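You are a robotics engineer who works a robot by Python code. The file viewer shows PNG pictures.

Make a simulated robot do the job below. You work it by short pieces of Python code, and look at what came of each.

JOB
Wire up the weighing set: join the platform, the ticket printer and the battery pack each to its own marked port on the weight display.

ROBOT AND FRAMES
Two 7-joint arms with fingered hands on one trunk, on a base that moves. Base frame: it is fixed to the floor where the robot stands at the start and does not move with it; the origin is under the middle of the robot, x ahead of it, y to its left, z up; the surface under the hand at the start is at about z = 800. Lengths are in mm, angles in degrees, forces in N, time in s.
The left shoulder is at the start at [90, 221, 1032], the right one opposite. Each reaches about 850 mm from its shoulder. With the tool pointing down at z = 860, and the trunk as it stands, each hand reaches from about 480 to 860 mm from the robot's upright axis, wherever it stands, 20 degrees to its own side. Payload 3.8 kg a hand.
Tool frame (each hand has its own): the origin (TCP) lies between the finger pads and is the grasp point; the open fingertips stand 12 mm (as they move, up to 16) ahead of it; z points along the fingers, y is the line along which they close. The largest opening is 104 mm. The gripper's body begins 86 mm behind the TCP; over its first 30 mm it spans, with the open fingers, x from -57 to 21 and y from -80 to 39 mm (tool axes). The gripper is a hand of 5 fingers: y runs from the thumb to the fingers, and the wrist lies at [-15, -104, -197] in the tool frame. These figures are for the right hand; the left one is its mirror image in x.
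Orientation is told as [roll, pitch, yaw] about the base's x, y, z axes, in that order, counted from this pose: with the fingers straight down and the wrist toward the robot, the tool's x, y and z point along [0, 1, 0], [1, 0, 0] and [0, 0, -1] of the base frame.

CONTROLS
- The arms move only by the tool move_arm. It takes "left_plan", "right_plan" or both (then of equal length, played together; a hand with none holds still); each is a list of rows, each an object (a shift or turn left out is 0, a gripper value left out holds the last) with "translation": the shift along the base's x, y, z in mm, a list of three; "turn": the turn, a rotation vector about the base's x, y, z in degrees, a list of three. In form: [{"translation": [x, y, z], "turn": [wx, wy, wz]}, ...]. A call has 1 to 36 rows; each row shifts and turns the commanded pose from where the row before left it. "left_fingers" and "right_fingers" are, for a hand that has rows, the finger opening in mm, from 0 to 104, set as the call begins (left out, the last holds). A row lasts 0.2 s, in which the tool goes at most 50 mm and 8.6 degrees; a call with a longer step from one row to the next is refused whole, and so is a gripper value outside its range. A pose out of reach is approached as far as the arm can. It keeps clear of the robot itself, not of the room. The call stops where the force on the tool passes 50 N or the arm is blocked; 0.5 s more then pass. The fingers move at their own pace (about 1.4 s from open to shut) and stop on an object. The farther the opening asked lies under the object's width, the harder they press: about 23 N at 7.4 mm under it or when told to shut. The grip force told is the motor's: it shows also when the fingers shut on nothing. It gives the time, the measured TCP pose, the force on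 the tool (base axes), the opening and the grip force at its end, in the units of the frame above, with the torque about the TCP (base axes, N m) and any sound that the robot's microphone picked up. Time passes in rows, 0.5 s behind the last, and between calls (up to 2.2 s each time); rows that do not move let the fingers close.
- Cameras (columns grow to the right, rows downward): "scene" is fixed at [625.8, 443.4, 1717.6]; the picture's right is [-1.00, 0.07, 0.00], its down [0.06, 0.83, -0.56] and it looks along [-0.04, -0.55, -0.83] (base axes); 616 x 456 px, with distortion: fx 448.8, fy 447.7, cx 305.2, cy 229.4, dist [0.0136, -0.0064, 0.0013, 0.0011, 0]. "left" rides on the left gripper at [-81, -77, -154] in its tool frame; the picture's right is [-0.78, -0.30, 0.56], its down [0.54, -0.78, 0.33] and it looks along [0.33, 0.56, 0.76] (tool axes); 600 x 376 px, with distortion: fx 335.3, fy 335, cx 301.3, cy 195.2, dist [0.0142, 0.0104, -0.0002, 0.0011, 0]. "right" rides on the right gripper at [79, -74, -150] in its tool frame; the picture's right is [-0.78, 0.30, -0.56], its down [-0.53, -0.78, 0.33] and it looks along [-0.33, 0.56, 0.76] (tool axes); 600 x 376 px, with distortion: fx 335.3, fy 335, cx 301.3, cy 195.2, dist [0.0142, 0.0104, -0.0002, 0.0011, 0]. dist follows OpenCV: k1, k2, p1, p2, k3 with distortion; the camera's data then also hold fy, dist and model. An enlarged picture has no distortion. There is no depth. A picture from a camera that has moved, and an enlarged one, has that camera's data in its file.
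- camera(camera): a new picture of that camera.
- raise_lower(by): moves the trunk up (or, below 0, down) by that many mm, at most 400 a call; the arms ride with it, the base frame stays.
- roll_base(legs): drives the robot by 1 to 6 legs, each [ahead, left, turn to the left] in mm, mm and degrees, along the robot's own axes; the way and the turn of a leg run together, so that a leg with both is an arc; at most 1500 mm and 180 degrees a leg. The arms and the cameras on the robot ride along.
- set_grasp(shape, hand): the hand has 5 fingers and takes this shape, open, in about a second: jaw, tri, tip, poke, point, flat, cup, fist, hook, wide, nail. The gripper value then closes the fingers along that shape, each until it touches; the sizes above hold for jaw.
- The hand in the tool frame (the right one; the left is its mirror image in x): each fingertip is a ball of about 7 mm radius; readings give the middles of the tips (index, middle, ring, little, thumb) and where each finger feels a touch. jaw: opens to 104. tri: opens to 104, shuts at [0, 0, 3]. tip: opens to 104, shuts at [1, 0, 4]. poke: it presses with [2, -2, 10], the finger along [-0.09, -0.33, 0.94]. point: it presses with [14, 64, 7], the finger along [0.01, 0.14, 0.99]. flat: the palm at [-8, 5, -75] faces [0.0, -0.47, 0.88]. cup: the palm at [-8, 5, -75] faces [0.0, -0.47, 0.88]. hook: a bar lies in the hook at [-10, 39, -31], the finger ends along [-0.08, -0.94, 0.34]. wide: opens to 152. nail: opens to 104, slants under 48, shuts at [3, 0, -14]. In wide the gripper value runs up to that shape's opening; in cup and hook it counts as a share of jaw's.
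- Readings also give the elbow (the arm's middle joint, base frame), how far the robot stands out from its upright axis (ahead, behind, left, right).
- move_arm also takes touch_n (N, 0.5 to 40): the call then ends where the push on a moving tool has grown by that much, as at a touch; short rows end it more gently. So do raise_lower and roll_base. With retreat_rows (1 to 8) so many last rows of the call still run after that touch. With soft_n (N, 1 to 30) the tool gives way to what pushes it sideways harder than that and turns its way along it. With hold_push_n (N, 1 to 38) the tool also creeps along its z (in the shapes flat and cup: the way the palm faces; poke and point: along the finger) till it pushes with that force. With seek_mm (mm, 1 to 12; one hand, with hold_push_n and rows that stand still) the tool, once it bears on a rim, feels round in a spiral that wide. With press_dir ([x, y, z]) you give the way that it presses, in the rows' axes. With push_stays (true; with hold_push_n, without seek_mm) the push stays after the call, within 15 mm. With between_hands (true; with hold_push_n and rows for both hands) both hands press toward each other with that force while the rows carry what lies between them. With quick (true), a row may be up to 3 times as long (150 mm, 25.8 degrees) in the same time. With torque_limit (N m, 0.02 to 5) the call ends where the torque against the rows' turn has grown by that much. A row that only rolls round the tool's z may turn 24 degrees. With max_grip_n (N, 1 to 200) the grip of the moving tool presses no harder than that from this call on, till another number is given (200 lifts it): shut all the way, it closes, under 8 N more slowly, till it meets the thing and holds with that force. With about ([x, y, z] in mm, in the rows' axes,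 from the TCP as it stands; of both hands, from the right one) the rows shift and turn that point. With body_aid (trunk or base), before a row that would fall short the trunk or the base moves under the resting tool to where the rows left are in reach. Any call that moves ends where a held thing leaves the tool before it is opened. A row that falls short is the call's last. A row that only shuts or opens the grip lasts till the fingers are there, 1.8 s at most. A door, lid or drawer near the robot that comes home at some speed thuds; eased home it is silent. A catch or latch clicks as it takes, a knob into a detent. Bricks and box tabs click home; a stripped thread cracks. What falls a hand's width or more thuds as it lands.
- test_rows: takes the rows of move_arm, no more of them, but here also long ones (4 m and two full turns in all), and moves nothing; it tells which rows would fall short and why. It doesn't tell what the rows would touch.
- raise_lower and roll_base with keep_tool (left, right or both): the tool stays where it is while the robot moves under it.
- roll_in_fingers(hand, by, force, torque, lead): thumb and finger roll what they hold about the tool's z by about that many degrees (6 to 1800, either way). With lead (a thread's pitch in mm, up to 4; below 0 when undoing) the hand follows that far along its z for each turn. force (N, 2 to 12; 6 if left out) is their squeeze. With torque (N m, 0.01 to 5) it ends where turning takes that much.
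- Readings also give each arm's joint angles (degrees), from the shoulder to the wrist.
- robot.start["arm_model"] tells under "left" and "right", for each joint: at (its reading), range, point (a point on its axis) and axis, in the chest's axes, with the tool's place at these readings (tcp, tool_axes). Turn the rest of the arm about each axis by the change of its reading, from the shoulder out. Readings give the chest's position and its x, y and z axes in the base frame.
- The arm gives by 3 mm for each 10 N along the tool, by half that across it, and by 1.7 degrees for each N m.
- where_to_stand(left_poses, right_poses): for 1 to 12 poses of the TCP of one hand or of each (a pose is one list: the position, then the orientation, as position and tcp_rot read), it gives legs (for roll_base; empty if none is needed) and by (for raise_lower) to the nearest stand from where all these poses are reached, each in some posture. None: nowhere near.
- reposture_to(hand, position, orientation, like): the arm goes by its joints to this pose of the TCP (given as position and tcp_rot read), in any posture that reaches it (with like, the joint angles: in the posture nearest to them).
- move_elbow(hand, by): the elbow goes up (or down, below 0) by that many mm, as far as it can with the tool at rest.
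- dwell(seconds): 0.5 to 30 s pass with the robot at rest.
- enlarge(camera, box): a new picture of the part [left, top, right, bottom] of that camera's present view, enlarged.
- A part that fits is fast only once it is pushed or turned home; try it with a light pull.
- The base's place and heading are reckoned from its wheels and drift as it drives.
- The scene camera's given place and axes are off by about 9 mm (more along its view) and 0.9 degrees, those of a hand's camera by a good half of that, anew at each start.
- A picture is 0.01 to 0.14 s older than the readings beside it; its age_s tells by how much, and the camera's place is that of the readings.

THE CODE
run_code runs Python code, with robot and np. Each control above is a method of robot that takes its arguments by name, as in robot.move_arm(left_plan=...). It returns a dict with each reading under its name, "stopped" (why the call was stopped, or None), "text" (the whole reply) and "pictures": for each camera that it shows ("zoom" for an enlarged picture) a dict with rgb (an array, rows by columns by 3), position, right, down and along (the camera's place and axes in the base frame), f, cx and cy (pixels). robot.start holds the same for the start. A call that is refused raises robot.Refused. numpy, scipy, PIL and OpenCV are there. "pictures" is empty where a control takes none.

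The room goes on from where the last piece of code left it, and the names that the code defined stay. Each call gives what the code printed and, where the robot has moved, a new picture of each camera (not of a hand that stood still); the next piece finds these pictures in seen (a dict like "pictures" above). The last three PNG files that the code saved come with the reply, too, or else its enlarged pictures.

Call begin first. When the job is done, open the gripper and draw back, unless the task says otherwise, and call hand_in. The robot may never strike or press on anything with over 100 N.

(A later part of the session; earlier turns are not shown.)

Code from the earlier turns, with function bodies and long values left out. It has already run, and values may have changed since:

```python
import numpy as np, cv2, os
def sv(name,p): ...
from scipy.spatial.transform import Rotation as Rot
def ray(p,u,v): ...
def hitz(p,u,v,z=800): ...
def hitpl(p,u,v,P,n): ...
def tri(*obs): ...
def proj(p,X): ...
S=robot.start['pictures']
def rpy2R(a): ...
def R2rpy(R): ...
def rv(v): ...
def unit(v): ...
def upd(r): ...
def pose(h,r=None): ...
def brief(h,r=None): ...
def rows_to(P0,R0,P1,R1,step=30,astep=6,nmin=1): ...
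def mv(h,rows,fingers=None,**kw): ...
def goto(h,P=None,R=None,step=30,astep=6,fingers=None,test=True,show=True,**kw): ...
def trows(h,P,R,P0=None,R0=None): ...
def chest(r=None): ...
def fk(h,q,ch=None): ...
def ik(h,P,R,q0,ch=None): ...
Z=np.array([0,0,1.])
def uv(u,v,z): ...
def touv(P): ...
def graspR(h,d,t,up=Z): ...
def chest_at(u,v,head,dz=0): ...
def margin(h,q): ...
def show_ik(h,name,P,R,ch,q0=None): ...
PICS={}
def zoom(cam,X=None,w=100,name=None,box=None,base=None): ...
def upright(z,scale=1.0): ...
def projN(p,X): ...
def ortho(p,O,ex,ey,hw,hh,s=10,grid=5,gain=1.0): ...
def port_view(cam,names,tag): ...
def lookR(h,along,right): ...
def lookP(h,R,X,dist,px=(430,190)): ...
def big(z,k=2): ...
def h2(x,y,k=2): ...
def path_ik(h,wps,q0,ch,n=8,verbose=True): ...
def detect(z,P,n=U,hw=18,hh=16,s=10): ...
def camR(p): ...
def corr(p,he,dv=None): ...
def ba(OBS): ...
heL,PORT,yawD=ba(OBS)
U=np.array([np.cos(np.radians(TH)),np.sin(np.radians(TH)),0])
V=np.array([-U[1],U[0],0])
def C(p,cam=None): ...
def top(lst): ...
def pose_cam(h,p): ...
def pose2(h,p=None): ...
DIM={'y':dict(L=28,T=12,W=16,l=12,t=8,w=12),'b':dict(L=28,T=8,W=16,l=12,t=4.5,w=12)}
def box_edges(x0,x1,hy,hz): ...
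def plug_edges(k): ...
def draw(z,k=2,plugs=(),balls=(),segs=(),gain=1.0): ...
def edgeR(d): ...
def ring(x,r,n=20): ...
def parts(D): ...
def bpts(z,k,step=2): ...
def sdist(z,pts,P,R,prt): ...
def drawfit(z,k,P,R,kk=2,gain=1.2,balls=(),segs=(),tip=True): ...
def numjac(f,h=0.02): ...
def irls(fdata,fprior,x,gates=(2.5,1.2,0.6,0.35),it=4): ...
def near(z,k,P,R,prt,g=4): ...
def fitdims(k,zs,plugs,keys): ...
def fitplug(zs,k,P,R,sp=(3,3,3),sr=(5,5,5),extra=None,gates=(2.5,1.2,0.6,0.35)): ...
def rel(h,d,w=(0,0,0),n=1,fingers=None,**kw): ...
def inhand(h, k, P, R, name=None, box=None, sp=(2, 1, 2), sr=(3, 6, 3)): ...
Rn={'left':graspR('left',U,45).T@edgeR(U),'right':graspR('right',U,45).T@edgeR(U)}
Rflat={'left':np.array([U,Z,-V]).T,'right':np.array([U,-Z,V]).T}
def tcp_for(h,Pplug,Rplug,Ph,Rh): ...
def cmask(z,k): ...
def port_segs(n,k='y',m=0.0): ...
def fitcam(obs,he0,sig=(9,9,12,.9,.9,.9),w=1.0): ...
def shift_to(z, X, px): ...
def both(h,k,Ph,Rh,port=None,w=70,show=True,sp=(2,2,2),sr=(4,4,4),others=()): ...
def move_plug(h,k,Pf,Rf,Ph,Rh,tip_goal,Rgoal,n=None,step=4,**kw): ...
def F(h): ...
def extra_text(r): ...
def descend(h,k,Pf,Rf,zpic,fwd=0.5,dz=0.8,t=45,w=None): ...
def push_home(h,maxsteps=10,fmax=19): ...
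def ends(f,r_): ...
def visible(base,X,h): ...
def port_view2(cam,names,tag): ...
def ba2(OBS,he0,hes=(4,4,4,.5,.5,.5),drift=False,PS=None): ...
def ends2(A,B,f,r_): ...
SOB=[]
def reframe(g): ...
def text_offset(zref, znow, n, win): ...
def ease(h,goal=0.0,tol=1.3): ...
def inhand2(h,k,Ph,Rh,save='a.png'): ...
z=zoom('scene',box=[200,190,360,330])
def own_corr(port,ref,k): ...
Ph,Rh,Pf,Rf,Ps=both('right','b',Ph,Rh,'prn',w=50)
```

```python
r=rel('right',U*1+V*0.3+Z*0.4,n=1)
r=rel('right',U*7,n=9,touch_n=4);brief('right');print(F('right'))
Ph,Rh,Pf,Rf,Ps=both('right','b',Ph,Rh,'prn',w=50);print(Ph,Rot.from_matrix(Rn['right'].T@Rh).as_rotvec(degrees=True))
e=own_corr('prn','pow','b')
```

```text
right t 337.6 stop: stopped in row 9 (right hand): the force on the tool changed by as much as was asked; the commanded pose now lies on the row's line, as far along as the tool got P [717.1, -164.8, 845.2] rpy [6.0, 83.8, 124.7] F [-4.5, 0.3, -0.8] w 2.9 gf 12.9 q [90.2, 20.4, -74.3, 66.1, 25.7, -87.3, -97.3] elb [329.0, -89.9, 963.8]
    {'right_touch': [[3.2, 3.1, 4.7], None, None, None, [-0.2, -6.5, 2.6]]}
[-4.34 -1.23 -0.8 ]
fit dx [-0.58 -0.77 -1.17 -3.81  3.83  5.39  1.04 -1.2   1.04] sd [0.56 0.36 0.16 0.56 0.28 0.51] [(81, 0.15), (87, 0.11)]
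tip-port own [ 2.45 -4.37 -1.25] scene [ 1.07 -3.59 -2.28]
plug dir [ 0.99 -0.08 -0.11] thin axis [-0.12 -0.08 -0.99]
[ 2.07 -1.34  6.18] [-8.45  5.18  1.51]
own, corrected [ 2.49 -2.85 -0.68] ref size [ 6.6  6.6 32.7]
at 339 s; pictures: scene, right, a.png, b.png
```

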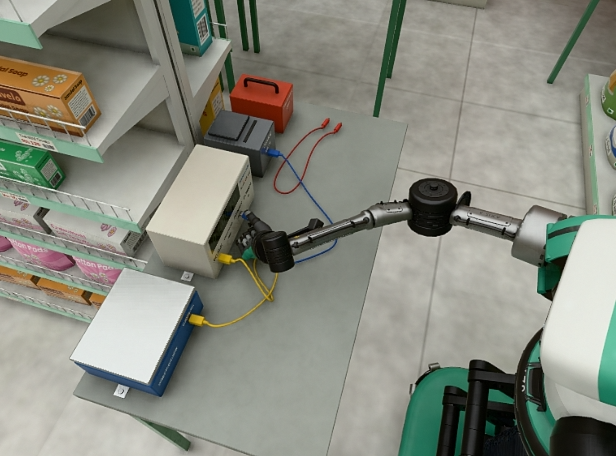

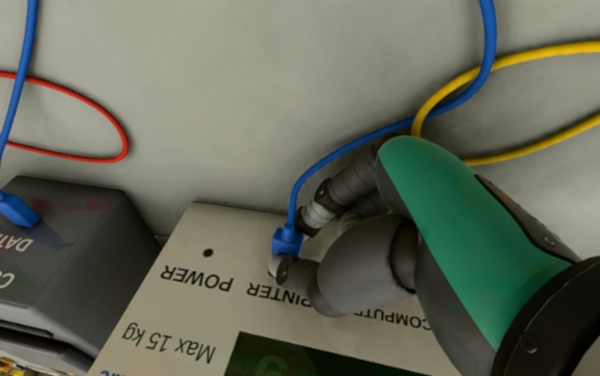

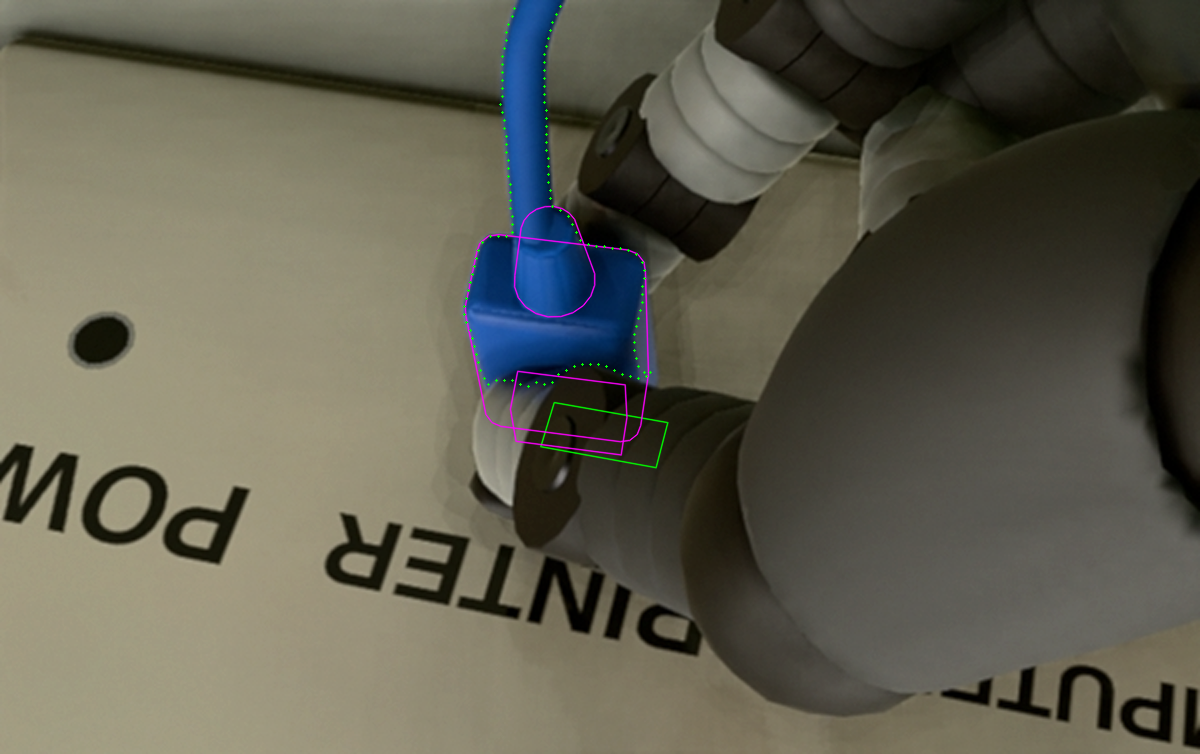

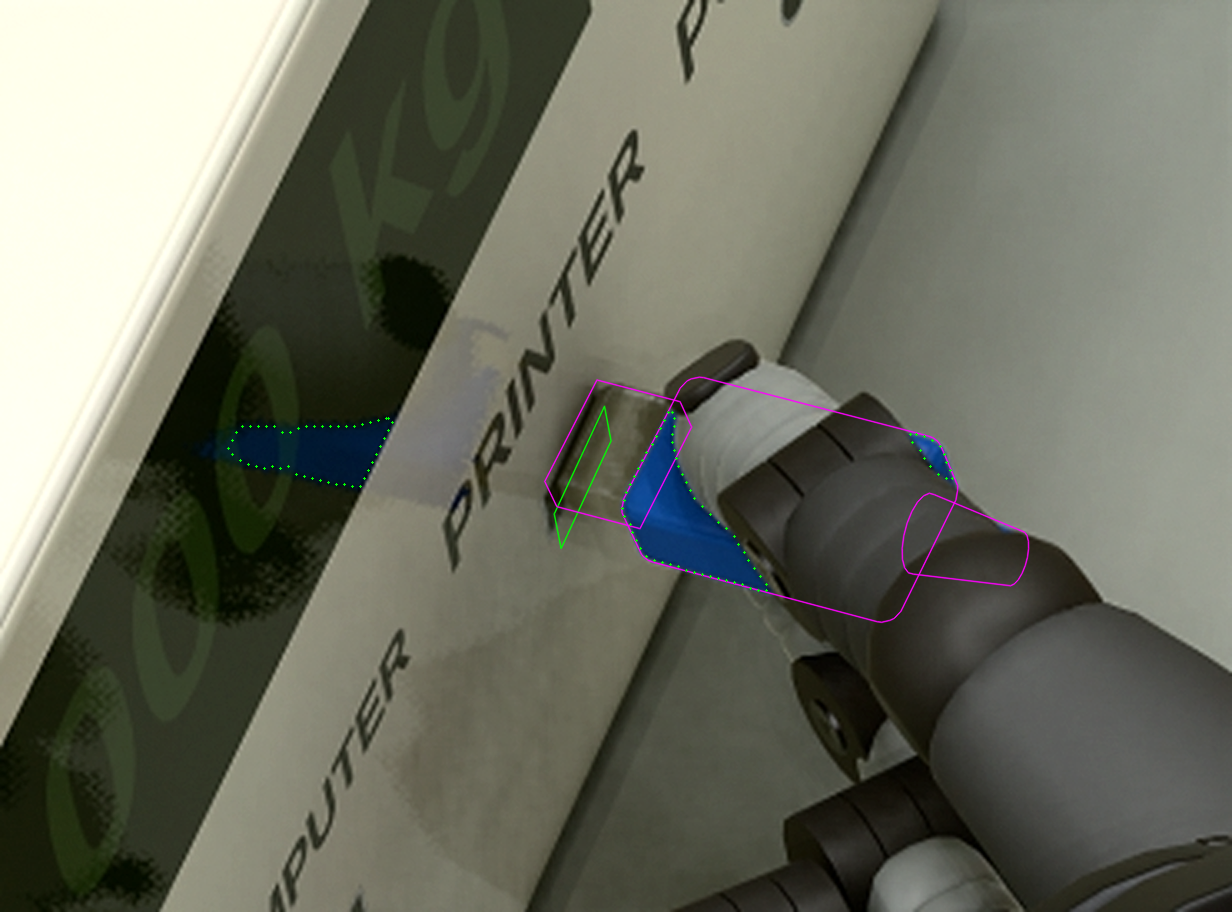

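```python
def cmask(z,k):
    a=z['rgb'].astype(float);a=cv2.GaussianBlur(a,(0,0),0.8);R_,G_,B_=a[...,0],a[...,1],a[...,2]
    if k=='y': m=((B_<0.42*R_)|((R_>225)&(B_<0.72*R_)))&(G_>0.5*R_)&(G_<0.98*R_)&(R_>45)
    if k=='b': m=(B_>1.25*R_+5)&(B_>1.15*G_)&(B_>20)
    if k=='r': m=(R_>1.9*G_)&(R_>1.9*B_)&(R_>35)
    return cv2.morphologyEx(m.astype(np.uint8),cv2.MORPH_OPEN,np.ones((3,3)))
r=rel('right',-U*7,n=5);brief('right')
Ph,Rh=inhand2('right','b',Ph,Rh,None)
Ph,Rh,Pf,Rf,Ps=both('right','b',Ph,Rh,'prn',w=50);print(Ph,Rot.from_matrix(Rn['right'].T@Rh).as_rotvec(degrees=True))
e=own_corr('prn','pow','b')
sv('c.png',big(PICS['scn']))
```

```text
right t 340.9 stop: None P [713.2, -161.6, 844.2] rpy [5.7, 83.9, 124.5] F [-0.1, -0.2, 0.9] w 2.6 gf 12.5 q [89.8, 21.3, -74.3, 68.3, 25.6, -88.1, -96.6] elb [326.0, -90.5, 961.7]
    {'right_touch': [[2.4, 4.0, 3.6], None, None, None, [2.4, -5.6, 2.8]]}
fit dx [ -1.27   1.44   0.72  14.6    1.31 -11.59] sd [0.68 0.36 0.09 0.87 0.53 2.35] [(119, 0.08)]
fit dx [ -0.18  -0.26  -2.4    6.14   5.2  -14.04] sd [0.63 0.35 0.19 0.88 0.39 1.  ] [(142, 0.1)]
in hand [ 2.4  -0.26  4.78] [  6.14   5.2  -14.04] tips [1.3, 7.5, 5.3] [3.8, -10.8, 3.2]
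fit dx [-0.41 -0.16  0.02 -0.13  0.43  1.14 -0.5  -0.26  0.08] sd [0.46 0.4  0.16 0.82 0.32 0.67] [(120, 0.12), (81, 0.09)]
tip-port own [-5.44 -2.51  2.57] scene [-5.06 -2.09  2.48]
plug dir [ 0.99 -0.11  0.12] thin axis [ 0.14  0.16 -0.98]
[ 2.66 -0.32  4.42] [  6.11   5.58 -12.87]
own, corrected [-5.42 -1.68  3.09] ref size [ 6.6  6.6 33. ]
at 341 s; pictures: scene, right, a.png, b.png, c.png
```

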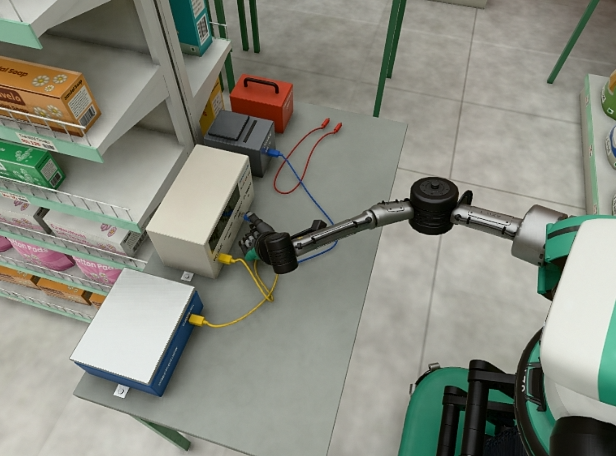

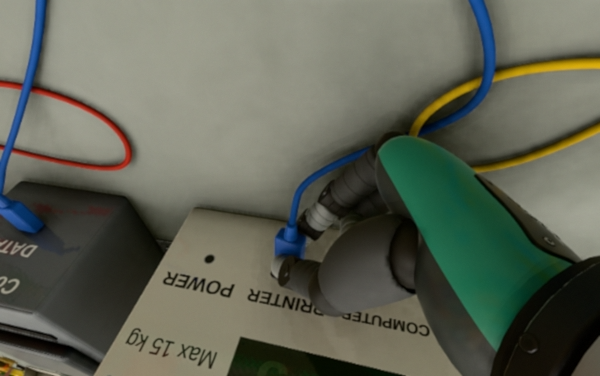

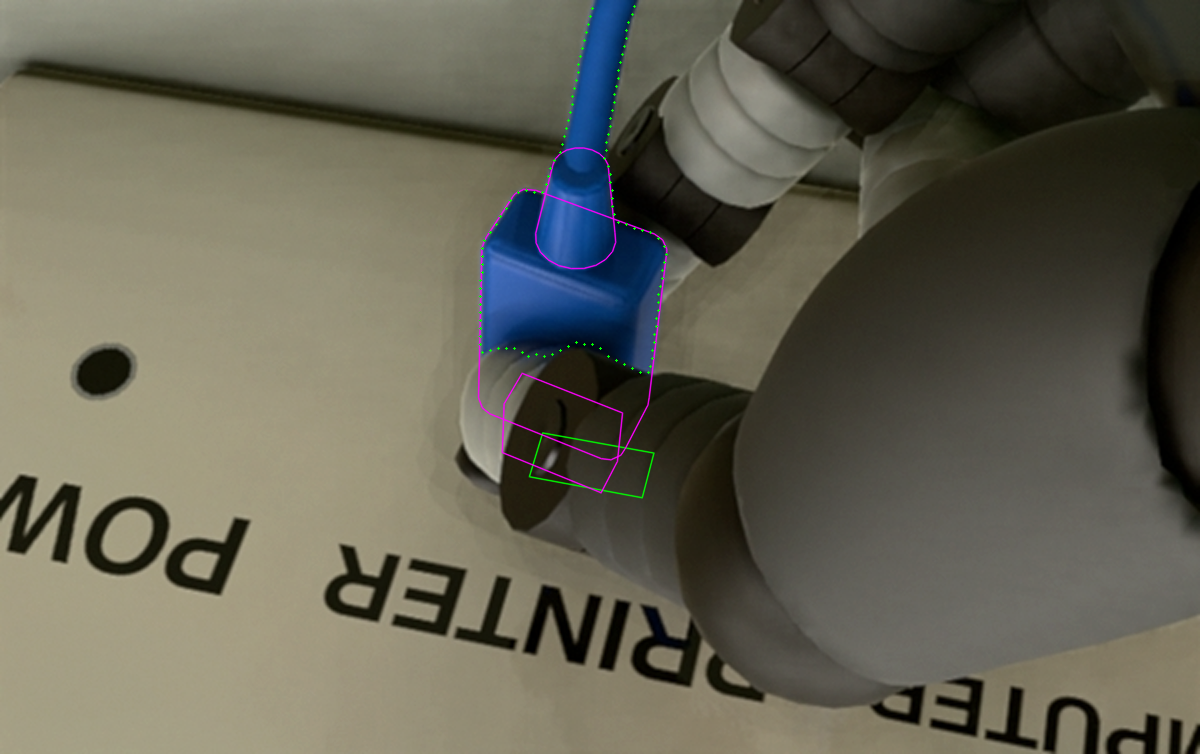

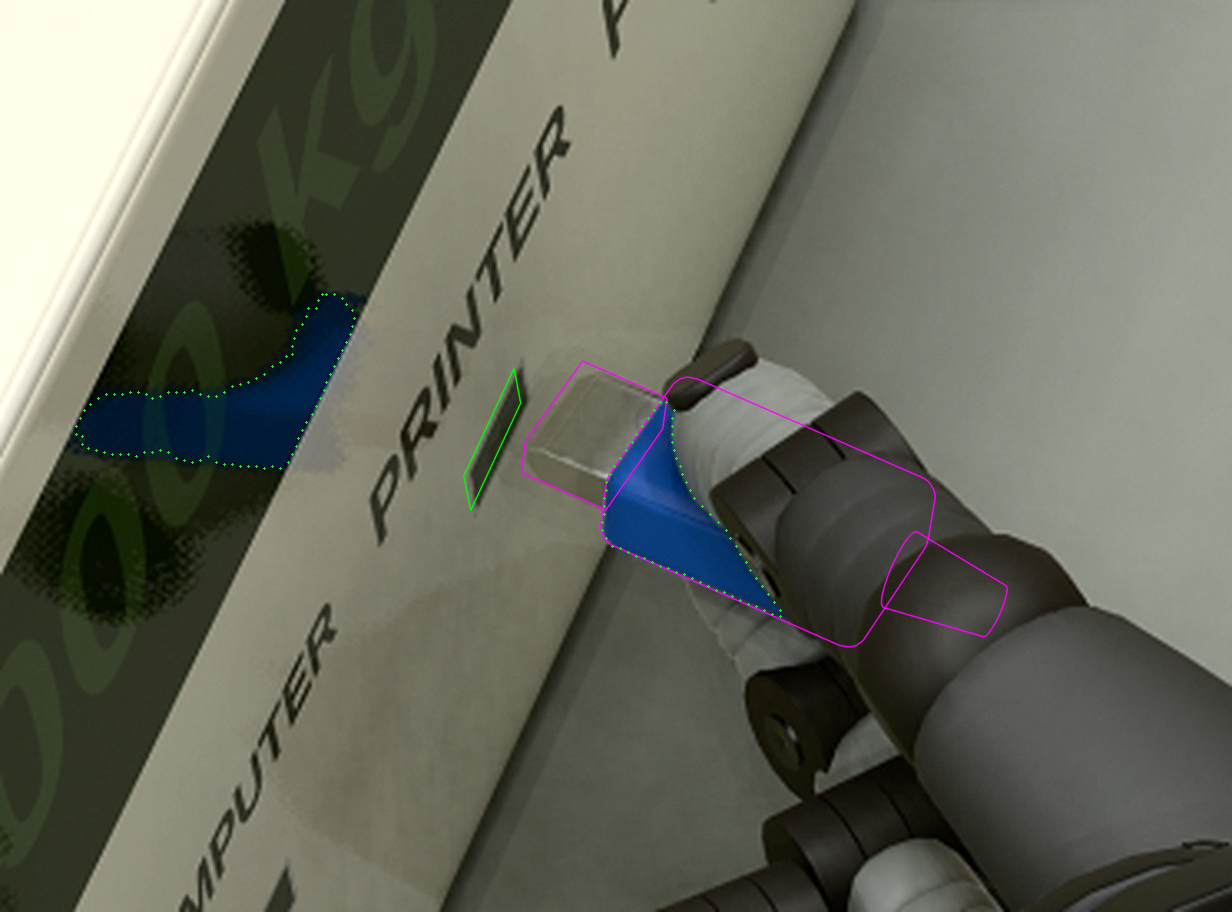

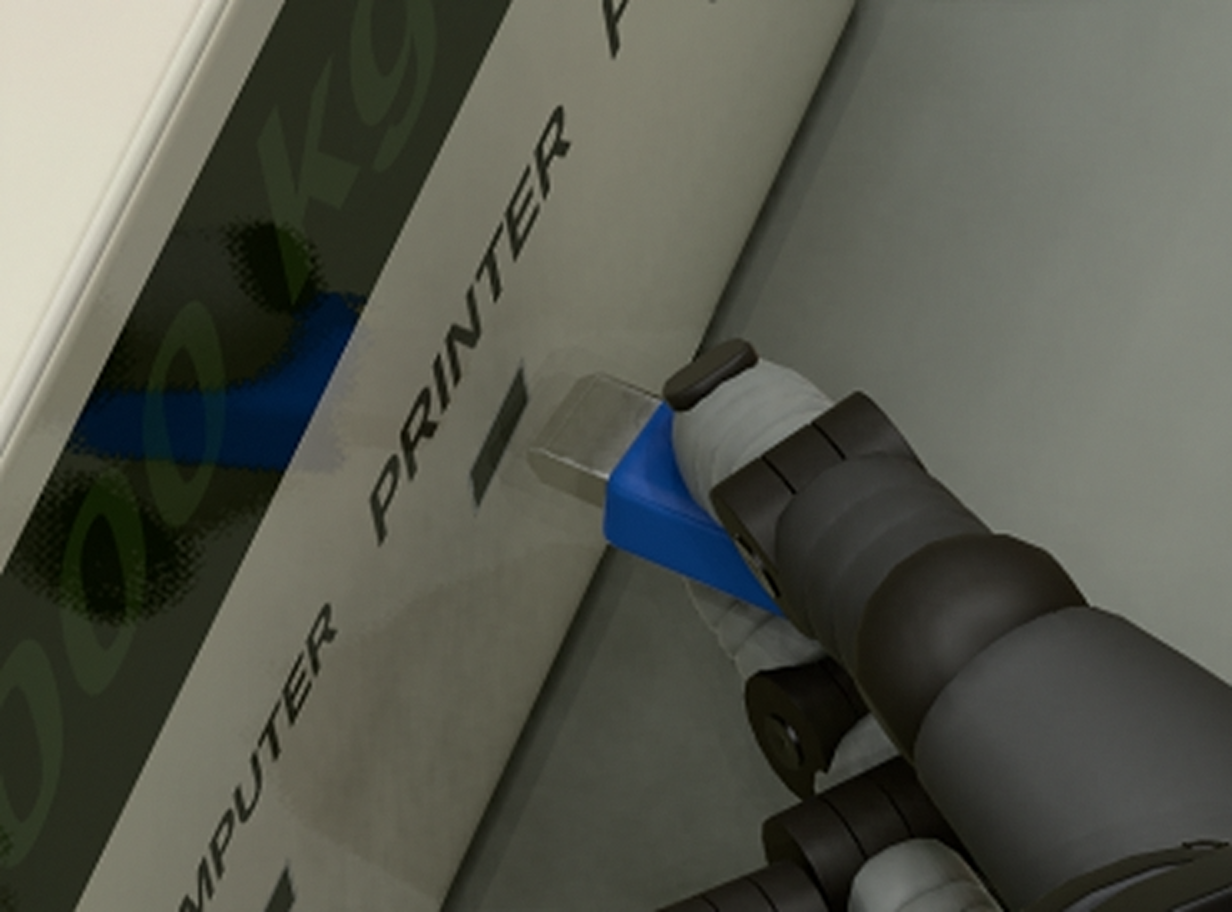

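```python
r=rel('right',-U*6+Z*2,n=4)
r=mv('right',[{}]*5,fingers=0,max_grip_n=6);Ph,Rh=inhand2('right','b',Ph,Rh,None)
for g_ in [10,15,20]:
    r=mv('right',[{}]*4,fingers=0,max_grip_n=g_);print(r['right_grasp_force']);Ph,Rh=inhand2('right','b',Ph,Rh,'a.png')
```

```text
fit dx [  2.8   -2.51   1.76 -13.53  -4.57  -8.43] sd [0.77 0.62 0.22 0.96 0.56 1.68] [(108, 0.13)]
fit dx [ 1.98 -1.51 -1.63 -8.53  5.22 -6.47] sd [0.76 0.42 0.22 0.68 0.34 1.13] [(116, 0.12)]
in hand [ 0.39 -1.51  5.86] [-8.53  5.22 -6.47] tips [2.4, 8.6, 4.8] [0.1, -11.9, 2.7]
9.8
fit dx [ 0.52  0.73  0.13  1.68 -0.79 -1.07] sd [0.69 0.48 0.09 0.76 0.3  1.07] [(133, 0.12)]
fit dx [ 2.44 -0.78 -1.65 -6.93  4.5  -6.64] sd [0.72 0.38 0.21 0.74 0.36 1.04] [(133, 0.11)]
in hand [ 0.09 -0.78  6.22] [-6.93  4.5  -6.64] tips [0.2, 7.7, 5.3] [0.1, -11.9, 2.7]
14.8
fit dx [-0.96 -1.31 -0.32 -4.56  1.18 -3.31] sd [0.76 0.56 0.12 0.7  0.28 1.31] [(122, 0.13)]
fit dx [  1.41  -1.41  -1.87 -11.4    6.09  -6.24] sd [0.77 0.43 0.23 0.68 0.3  1.15] [(125, 0.12)]
in hand [ 0.94 -1.41  5.6 ] [-11.4    6.09  -6.24] tips [3.4, 7.3, 4.5] [-0.1, -11.3, 2.9]
20.4
fit dx [ 0.56  0.17  0.22  3.25 -1.06 -4.02] sd [0.7  0.49 0.07 0.73 0.28 1.1 ] [(120, 0.14)]
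fit dx [ 1.87 -1.17 -1.74 -8.37  4.68 -9.11] sd [0.73 0.39 0.22 0.72 0.36 1.08] [(120, 0.13)]
in hand [ 0.45 -1.27  5.96] [ -8.42   4.45 -10.29] tips [1.8, 7.2, 5.2] [1.1, -10.3, 2.3]
at 346 s; pictures: scene, right, a.png
```

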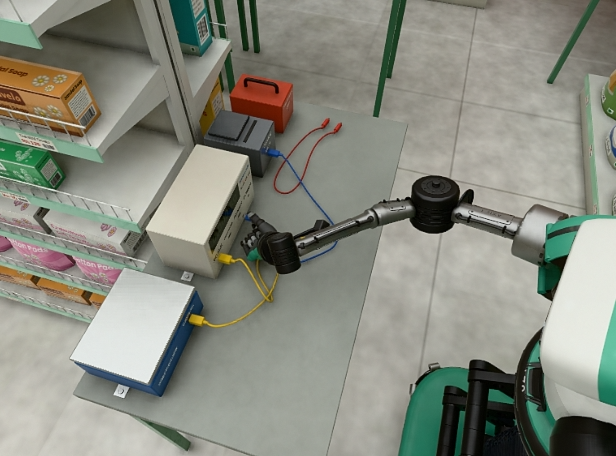

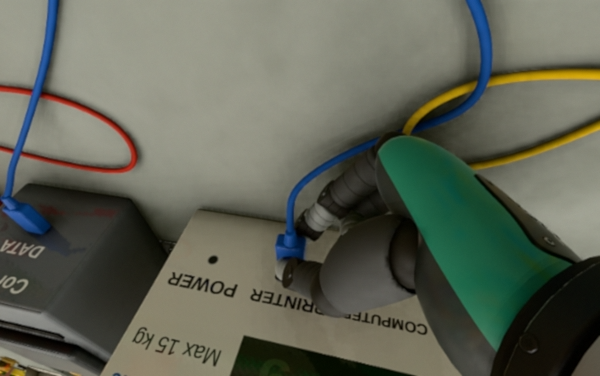

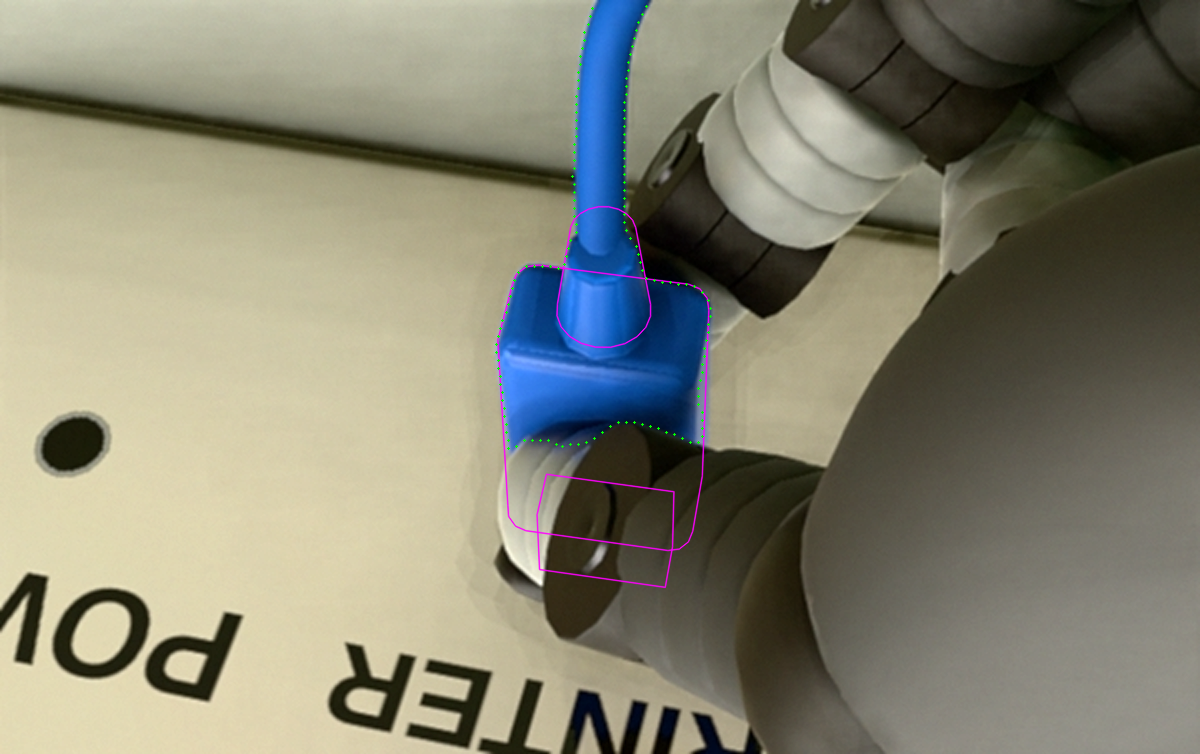

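```python
z=zoom('right',box=[255,215,325,275],name='own2');print(z['f'])
sv('a.png',np.clip(big(z)*1.7,0,255).astype(np.uint8))
Pt,Rt=pose_cam('right',z)
s=zoom('scene',Pt+Rt@Ph+U*12,45,'scn2',base=C(S['scene'],'scene'));sv('b.png',np.clip(big(s)*1.3,0,255).astype(np.uint8))
```

```text
2106.6
at 346 s; pictures: a.png, b.png
```

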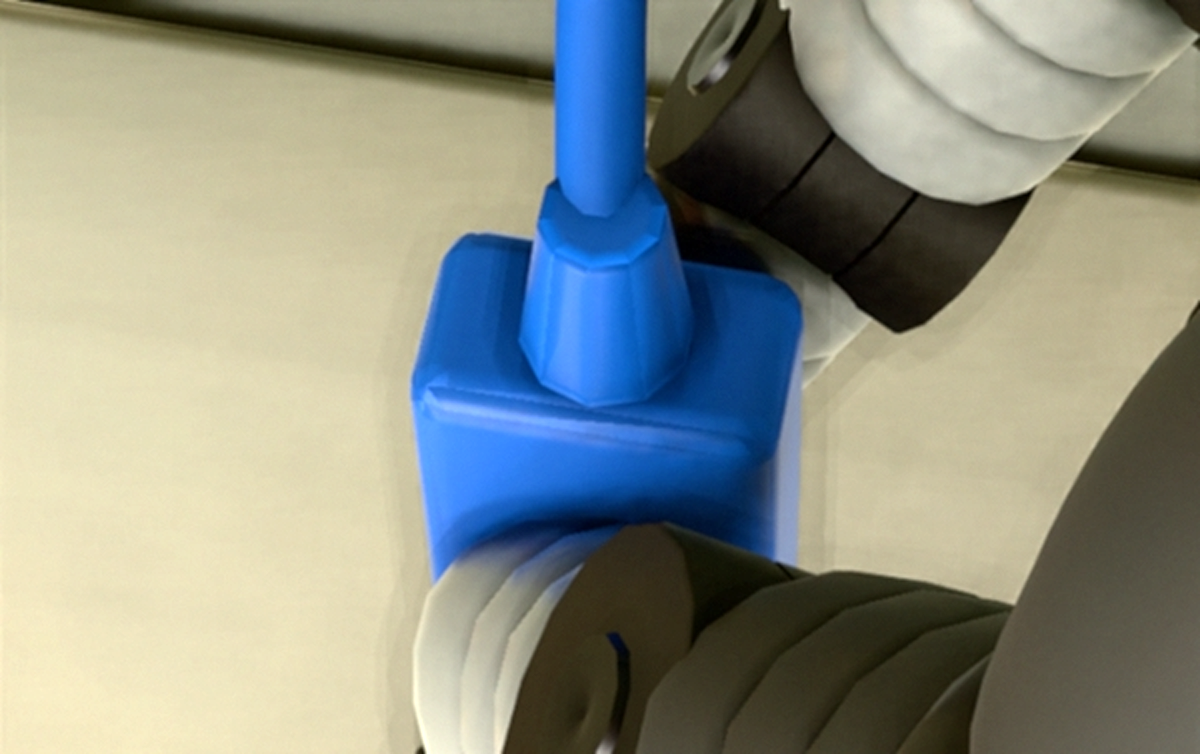

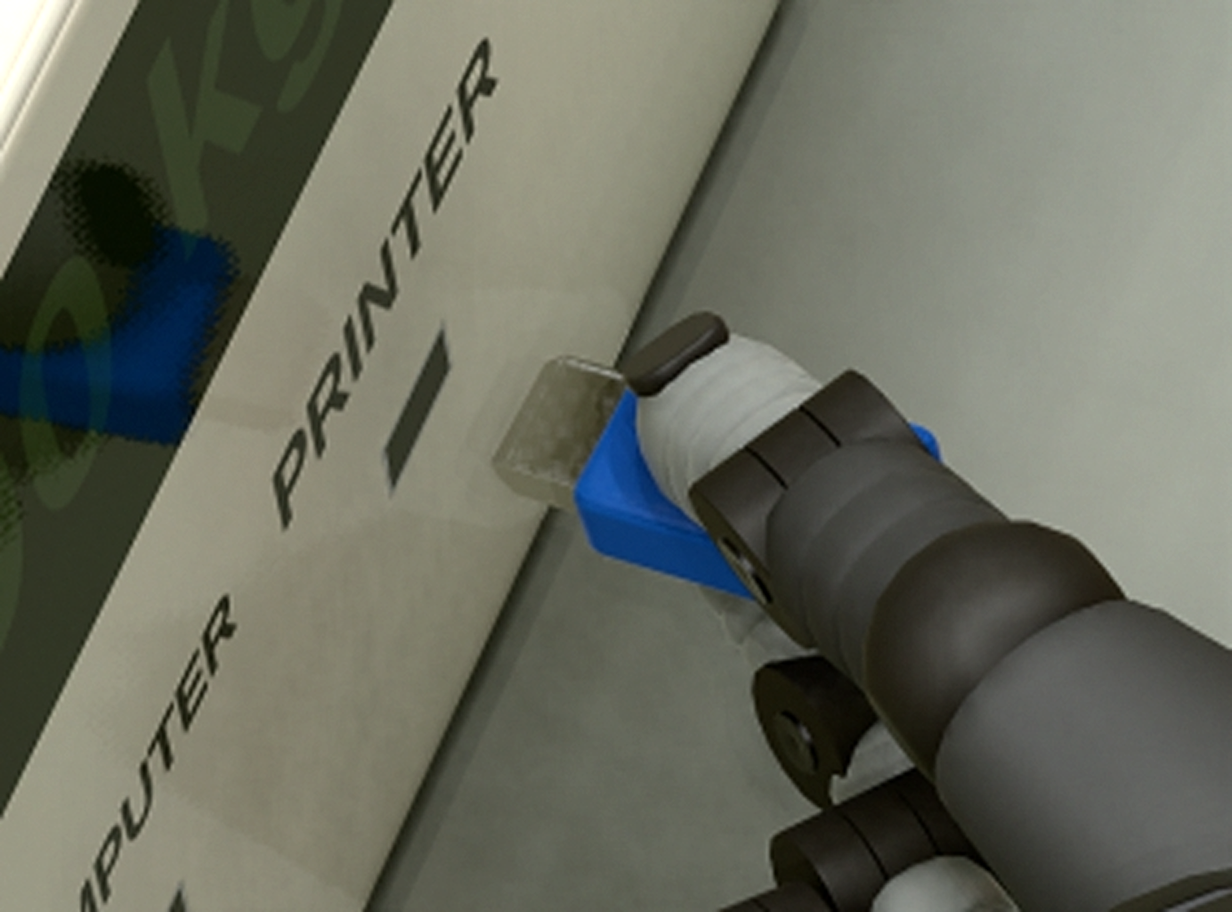

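```python
def joint(h,k,Ph,Rh,port,ref=None,man=None,w=50,show=True,useown=None):
    # man: list of (plug-frame point, ray direction in the camera's axes) for the own camera
    box=[235,195,375,325] if h=='left' else [225,195,365,325]
    z=zoom(h,box=box,name='own');Pt,Rt=pose_cam(h,z);G=C(z);P,R=Pt+Rt@Ph,Rt@Rh
    s=C(zoom('scene',P+R[:,0]*15,w,'scn',base=C(S['scene'],'scene')))
    zs=[G,s];prt=parts(DIM[k]);body=prt[:1]
    pp=[near(q,k,P,R,prt,4) for q in zs]
    # keep only the points that belong to the body, not to the relief or cord
    cone=[np.vstack([ring(-14,DIM[k]['s0']+1.5),ring(-34,DIM[k]['s0']+1.5)])]
    pp=[p[sdist(q,p,P,R,cone)>0] for q,p in zip(zs,pp)] if man else pp
    refs=[]
    if ref:
        zr=C(zoom(h,PORT[ref],90,base=robot.camera(camera=h)['pictures'][h]));d=detect(zr,PORT[ref],hw=11,hh=9)
        if d is not None: refs.append((zr,PORT[ref],proj(zr,d[0])))
        else: print('no own ref')
    PRf=lambda x:(P+R@x[:3],R@rv(x[3:6]))
    def sh(q,d): q=dict(q);q['position']=q['position']+d;return q
    def cams(x): return [sh(G,x[6:9]),sh(s,x[9:12]+SOFF.get(port,0))]
    fd=lambda x:[sdist(q,p,*PRf(x),body if man else prt) for q,p in zip(cams(x),pp) if len(p)>5]
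    def fp(x):
        res=[x[:3]/3,x[3:6]/np.array([8 if k!='r' else .05,8,8]),x[6:9]/1.2,x[9:12]/0.15];Pn,Rn_=PRf(x)
        for q,X,px in refs: res.append((proj(sh(q,x[6:9]),X)-px)/q['f']*220/0.15)
        for X,dc in (man or []):
            v=camR(G).T@(Pn+Rn_@X-G['position']-x[6:9]);res.append((v[:2]/v[2]-dc)*v[2]/0.08)
        return np.concatenate(res)
    x,sd,st=irls(fd,fp,np.zeros(12),(3,1.5,.7,.4));print('dx',x[:6],'own shift',touv(x[6:9]),'sd',sd[:6],st)
    Pf,Rf=PRf(x);cs=cams(x);segs=port_segs(port,k) if k!='r' else ()
    if show: sv('a.png',drawfit(cs[0],k,Pf,Rf,segs=segs,gain=1.5));sv('b.png',drawfit(cs[1],k,Pf,Rf,segs=segs))
    tip=Pf+Rf[:,0]*(14+DIM[k]['l']);print('TIP-PORT',touv(tip-PORT[port]),'dir',touv(Rf[:,0]),'y axis',touv(Rf[:,1]))
    Ph,Rh=Rt.T@(Pf-x[6:9]-Pt),Rt.T@Rf;print('in hand',Ph,Rot.from_matrix(Rn[h].T@Rh).as_rotvec(degrees=True))
    return Ph,Rh,Pf,Rf
def manpts(z,lst):
    return [(np.array(X,float),np.array([(h2(*p)[0]-z['cx'])/z['f'],(h2(*p)[1]-z['cy'])/z['f']])) for X,p in lst]
SOFF={}
for n,z_,px in SOB:
    q=C(z_);SOFF[n]=shift_to(q,PORT[n],px)['position']-q['position']
print({n:np.round(v,2) for n,v in SOFF.items()})
man=manpts(PICS['own2'],[((-24,0,0),(602,211)),((-14,0,0),(606,324))])
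Ph,Rh,Pf,Rf=joint('right','b',Ph,Rn['right']@rv([-8,4.5,0]),'prn','pow',man)
```

```text
{'sig': array([-0.14, -0.01, -0.03]), 'scale': array([-0.03,  0.17, -0.11]), 'comp': array([ 0.1 ,  0.13, -0.07]), 'prn': array([ 0.11,  0.05, -0.02]), 'pow': array([ 0.32, -0.15,  0.15]), 'data': array([-0.17, -0.07,  0.06]), 'out': array([-0.1 ,  0.13, -0.14])}
dx [-0.96 -0.71  1.2   1.91  2.01 -0.69] own shift [0.13 1.46 1.92] sd [0.25 0.31 0.19 0.85 0.2  0.49] [(69, 0.13), (86, 0.12)]
TIP-PORT [-9.25 -0.96  1.01] dir [ 0.99 -0.1  -0.07] y axis [-0.08 -0.04 -1.  ]
in hand [1.17 0.03 5.49] [-6.12  6.45 -0.91]
at 346 s; pictures: a.png, b.png
```

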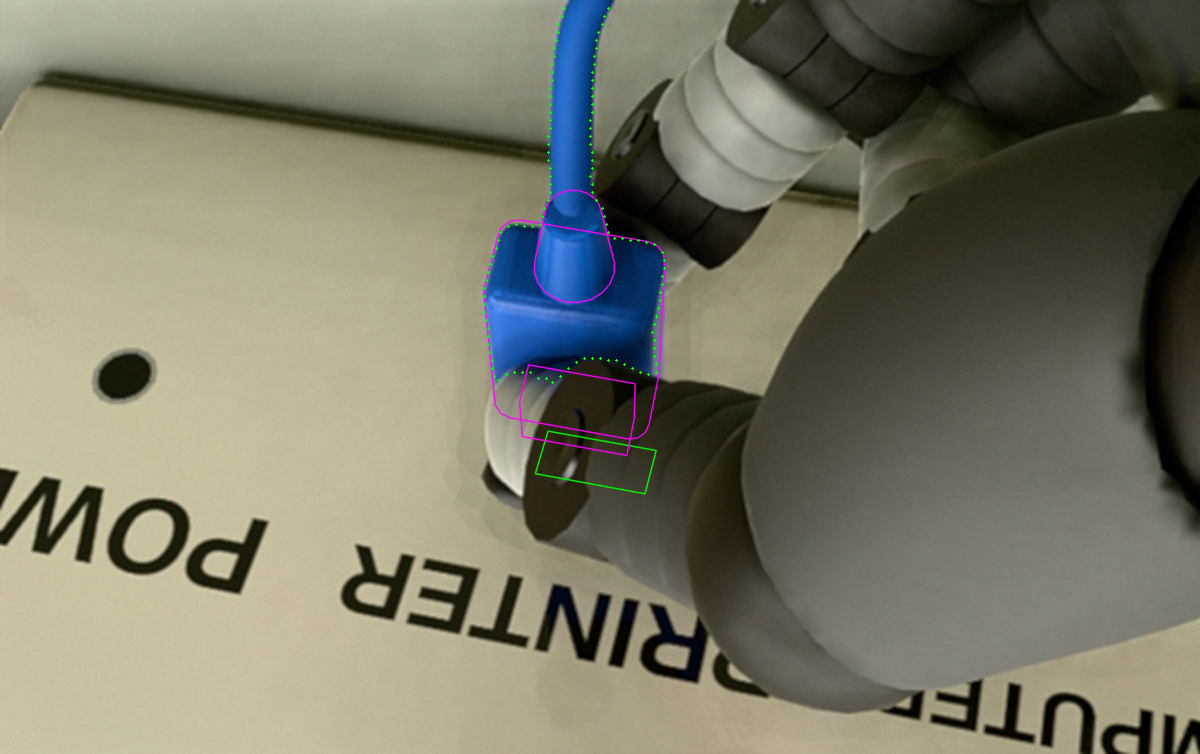

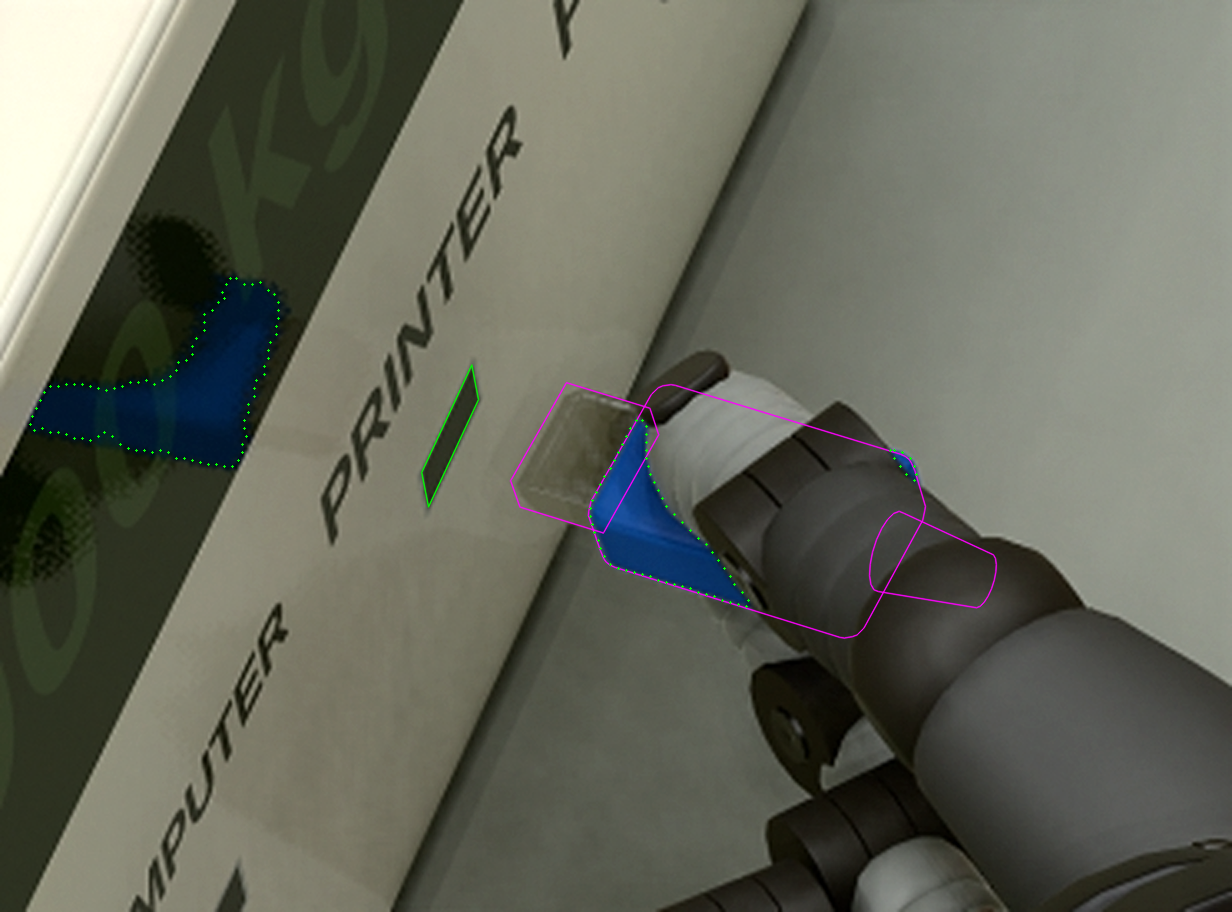

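```python
r=move_plug('right','b',Pf,Rf,Ph,Rh,PORT['prn']-U*6,Rflat['right'],n=5,touch_n=3)
z=zoom('right',box=[255,215,325,275],name='own2');sv('c.png',np.clip(big(z)*1.7,0,255).astype(np.uint8))
Ph,Rh,Pf,Rf=joint('right','b',Ph,Rh,'prn','pow',man)
```

```text
move [ 2.59 -1.79 -2.73] turn [ 2.76 -4.3   5.8 ]
right t 347.5 stop: None P [708.6, -162.0, 842.8] rpy [-40.9, 84.0, 83.8] F [-0.3, -0.4, 0.1] w 2.0 gf 20.3 q [87.3, 28.1, -73.4, 78.2, 24.6, -83.1, -95.6] elb [301.7, -118.4, 952.2]
    {'right_touch': [[1.4, 4.4, 3.2], None, None, None, [0.5, -6.2, 3.6]]}
dx [-1.74 -0.94  1.62 -1.27  0.1  -0.3 ] own shift [-1.66  1.62  0.77] sd [0.21 0.26 0.18 0.76 0.18 0.45] [(81, 0.12), (90, 0.09)]
TIP-PORT [-6.96  0.01 -0.11] dir [ 1. -0.  0.] y axis [ 0.   -0.03 -1.  ]
in hand [ 1.2  -0.13  5.42] [-7.41  6.55 -1.14]
at 348 s; pictures: scene, right, c.png, a.png, b.png
```

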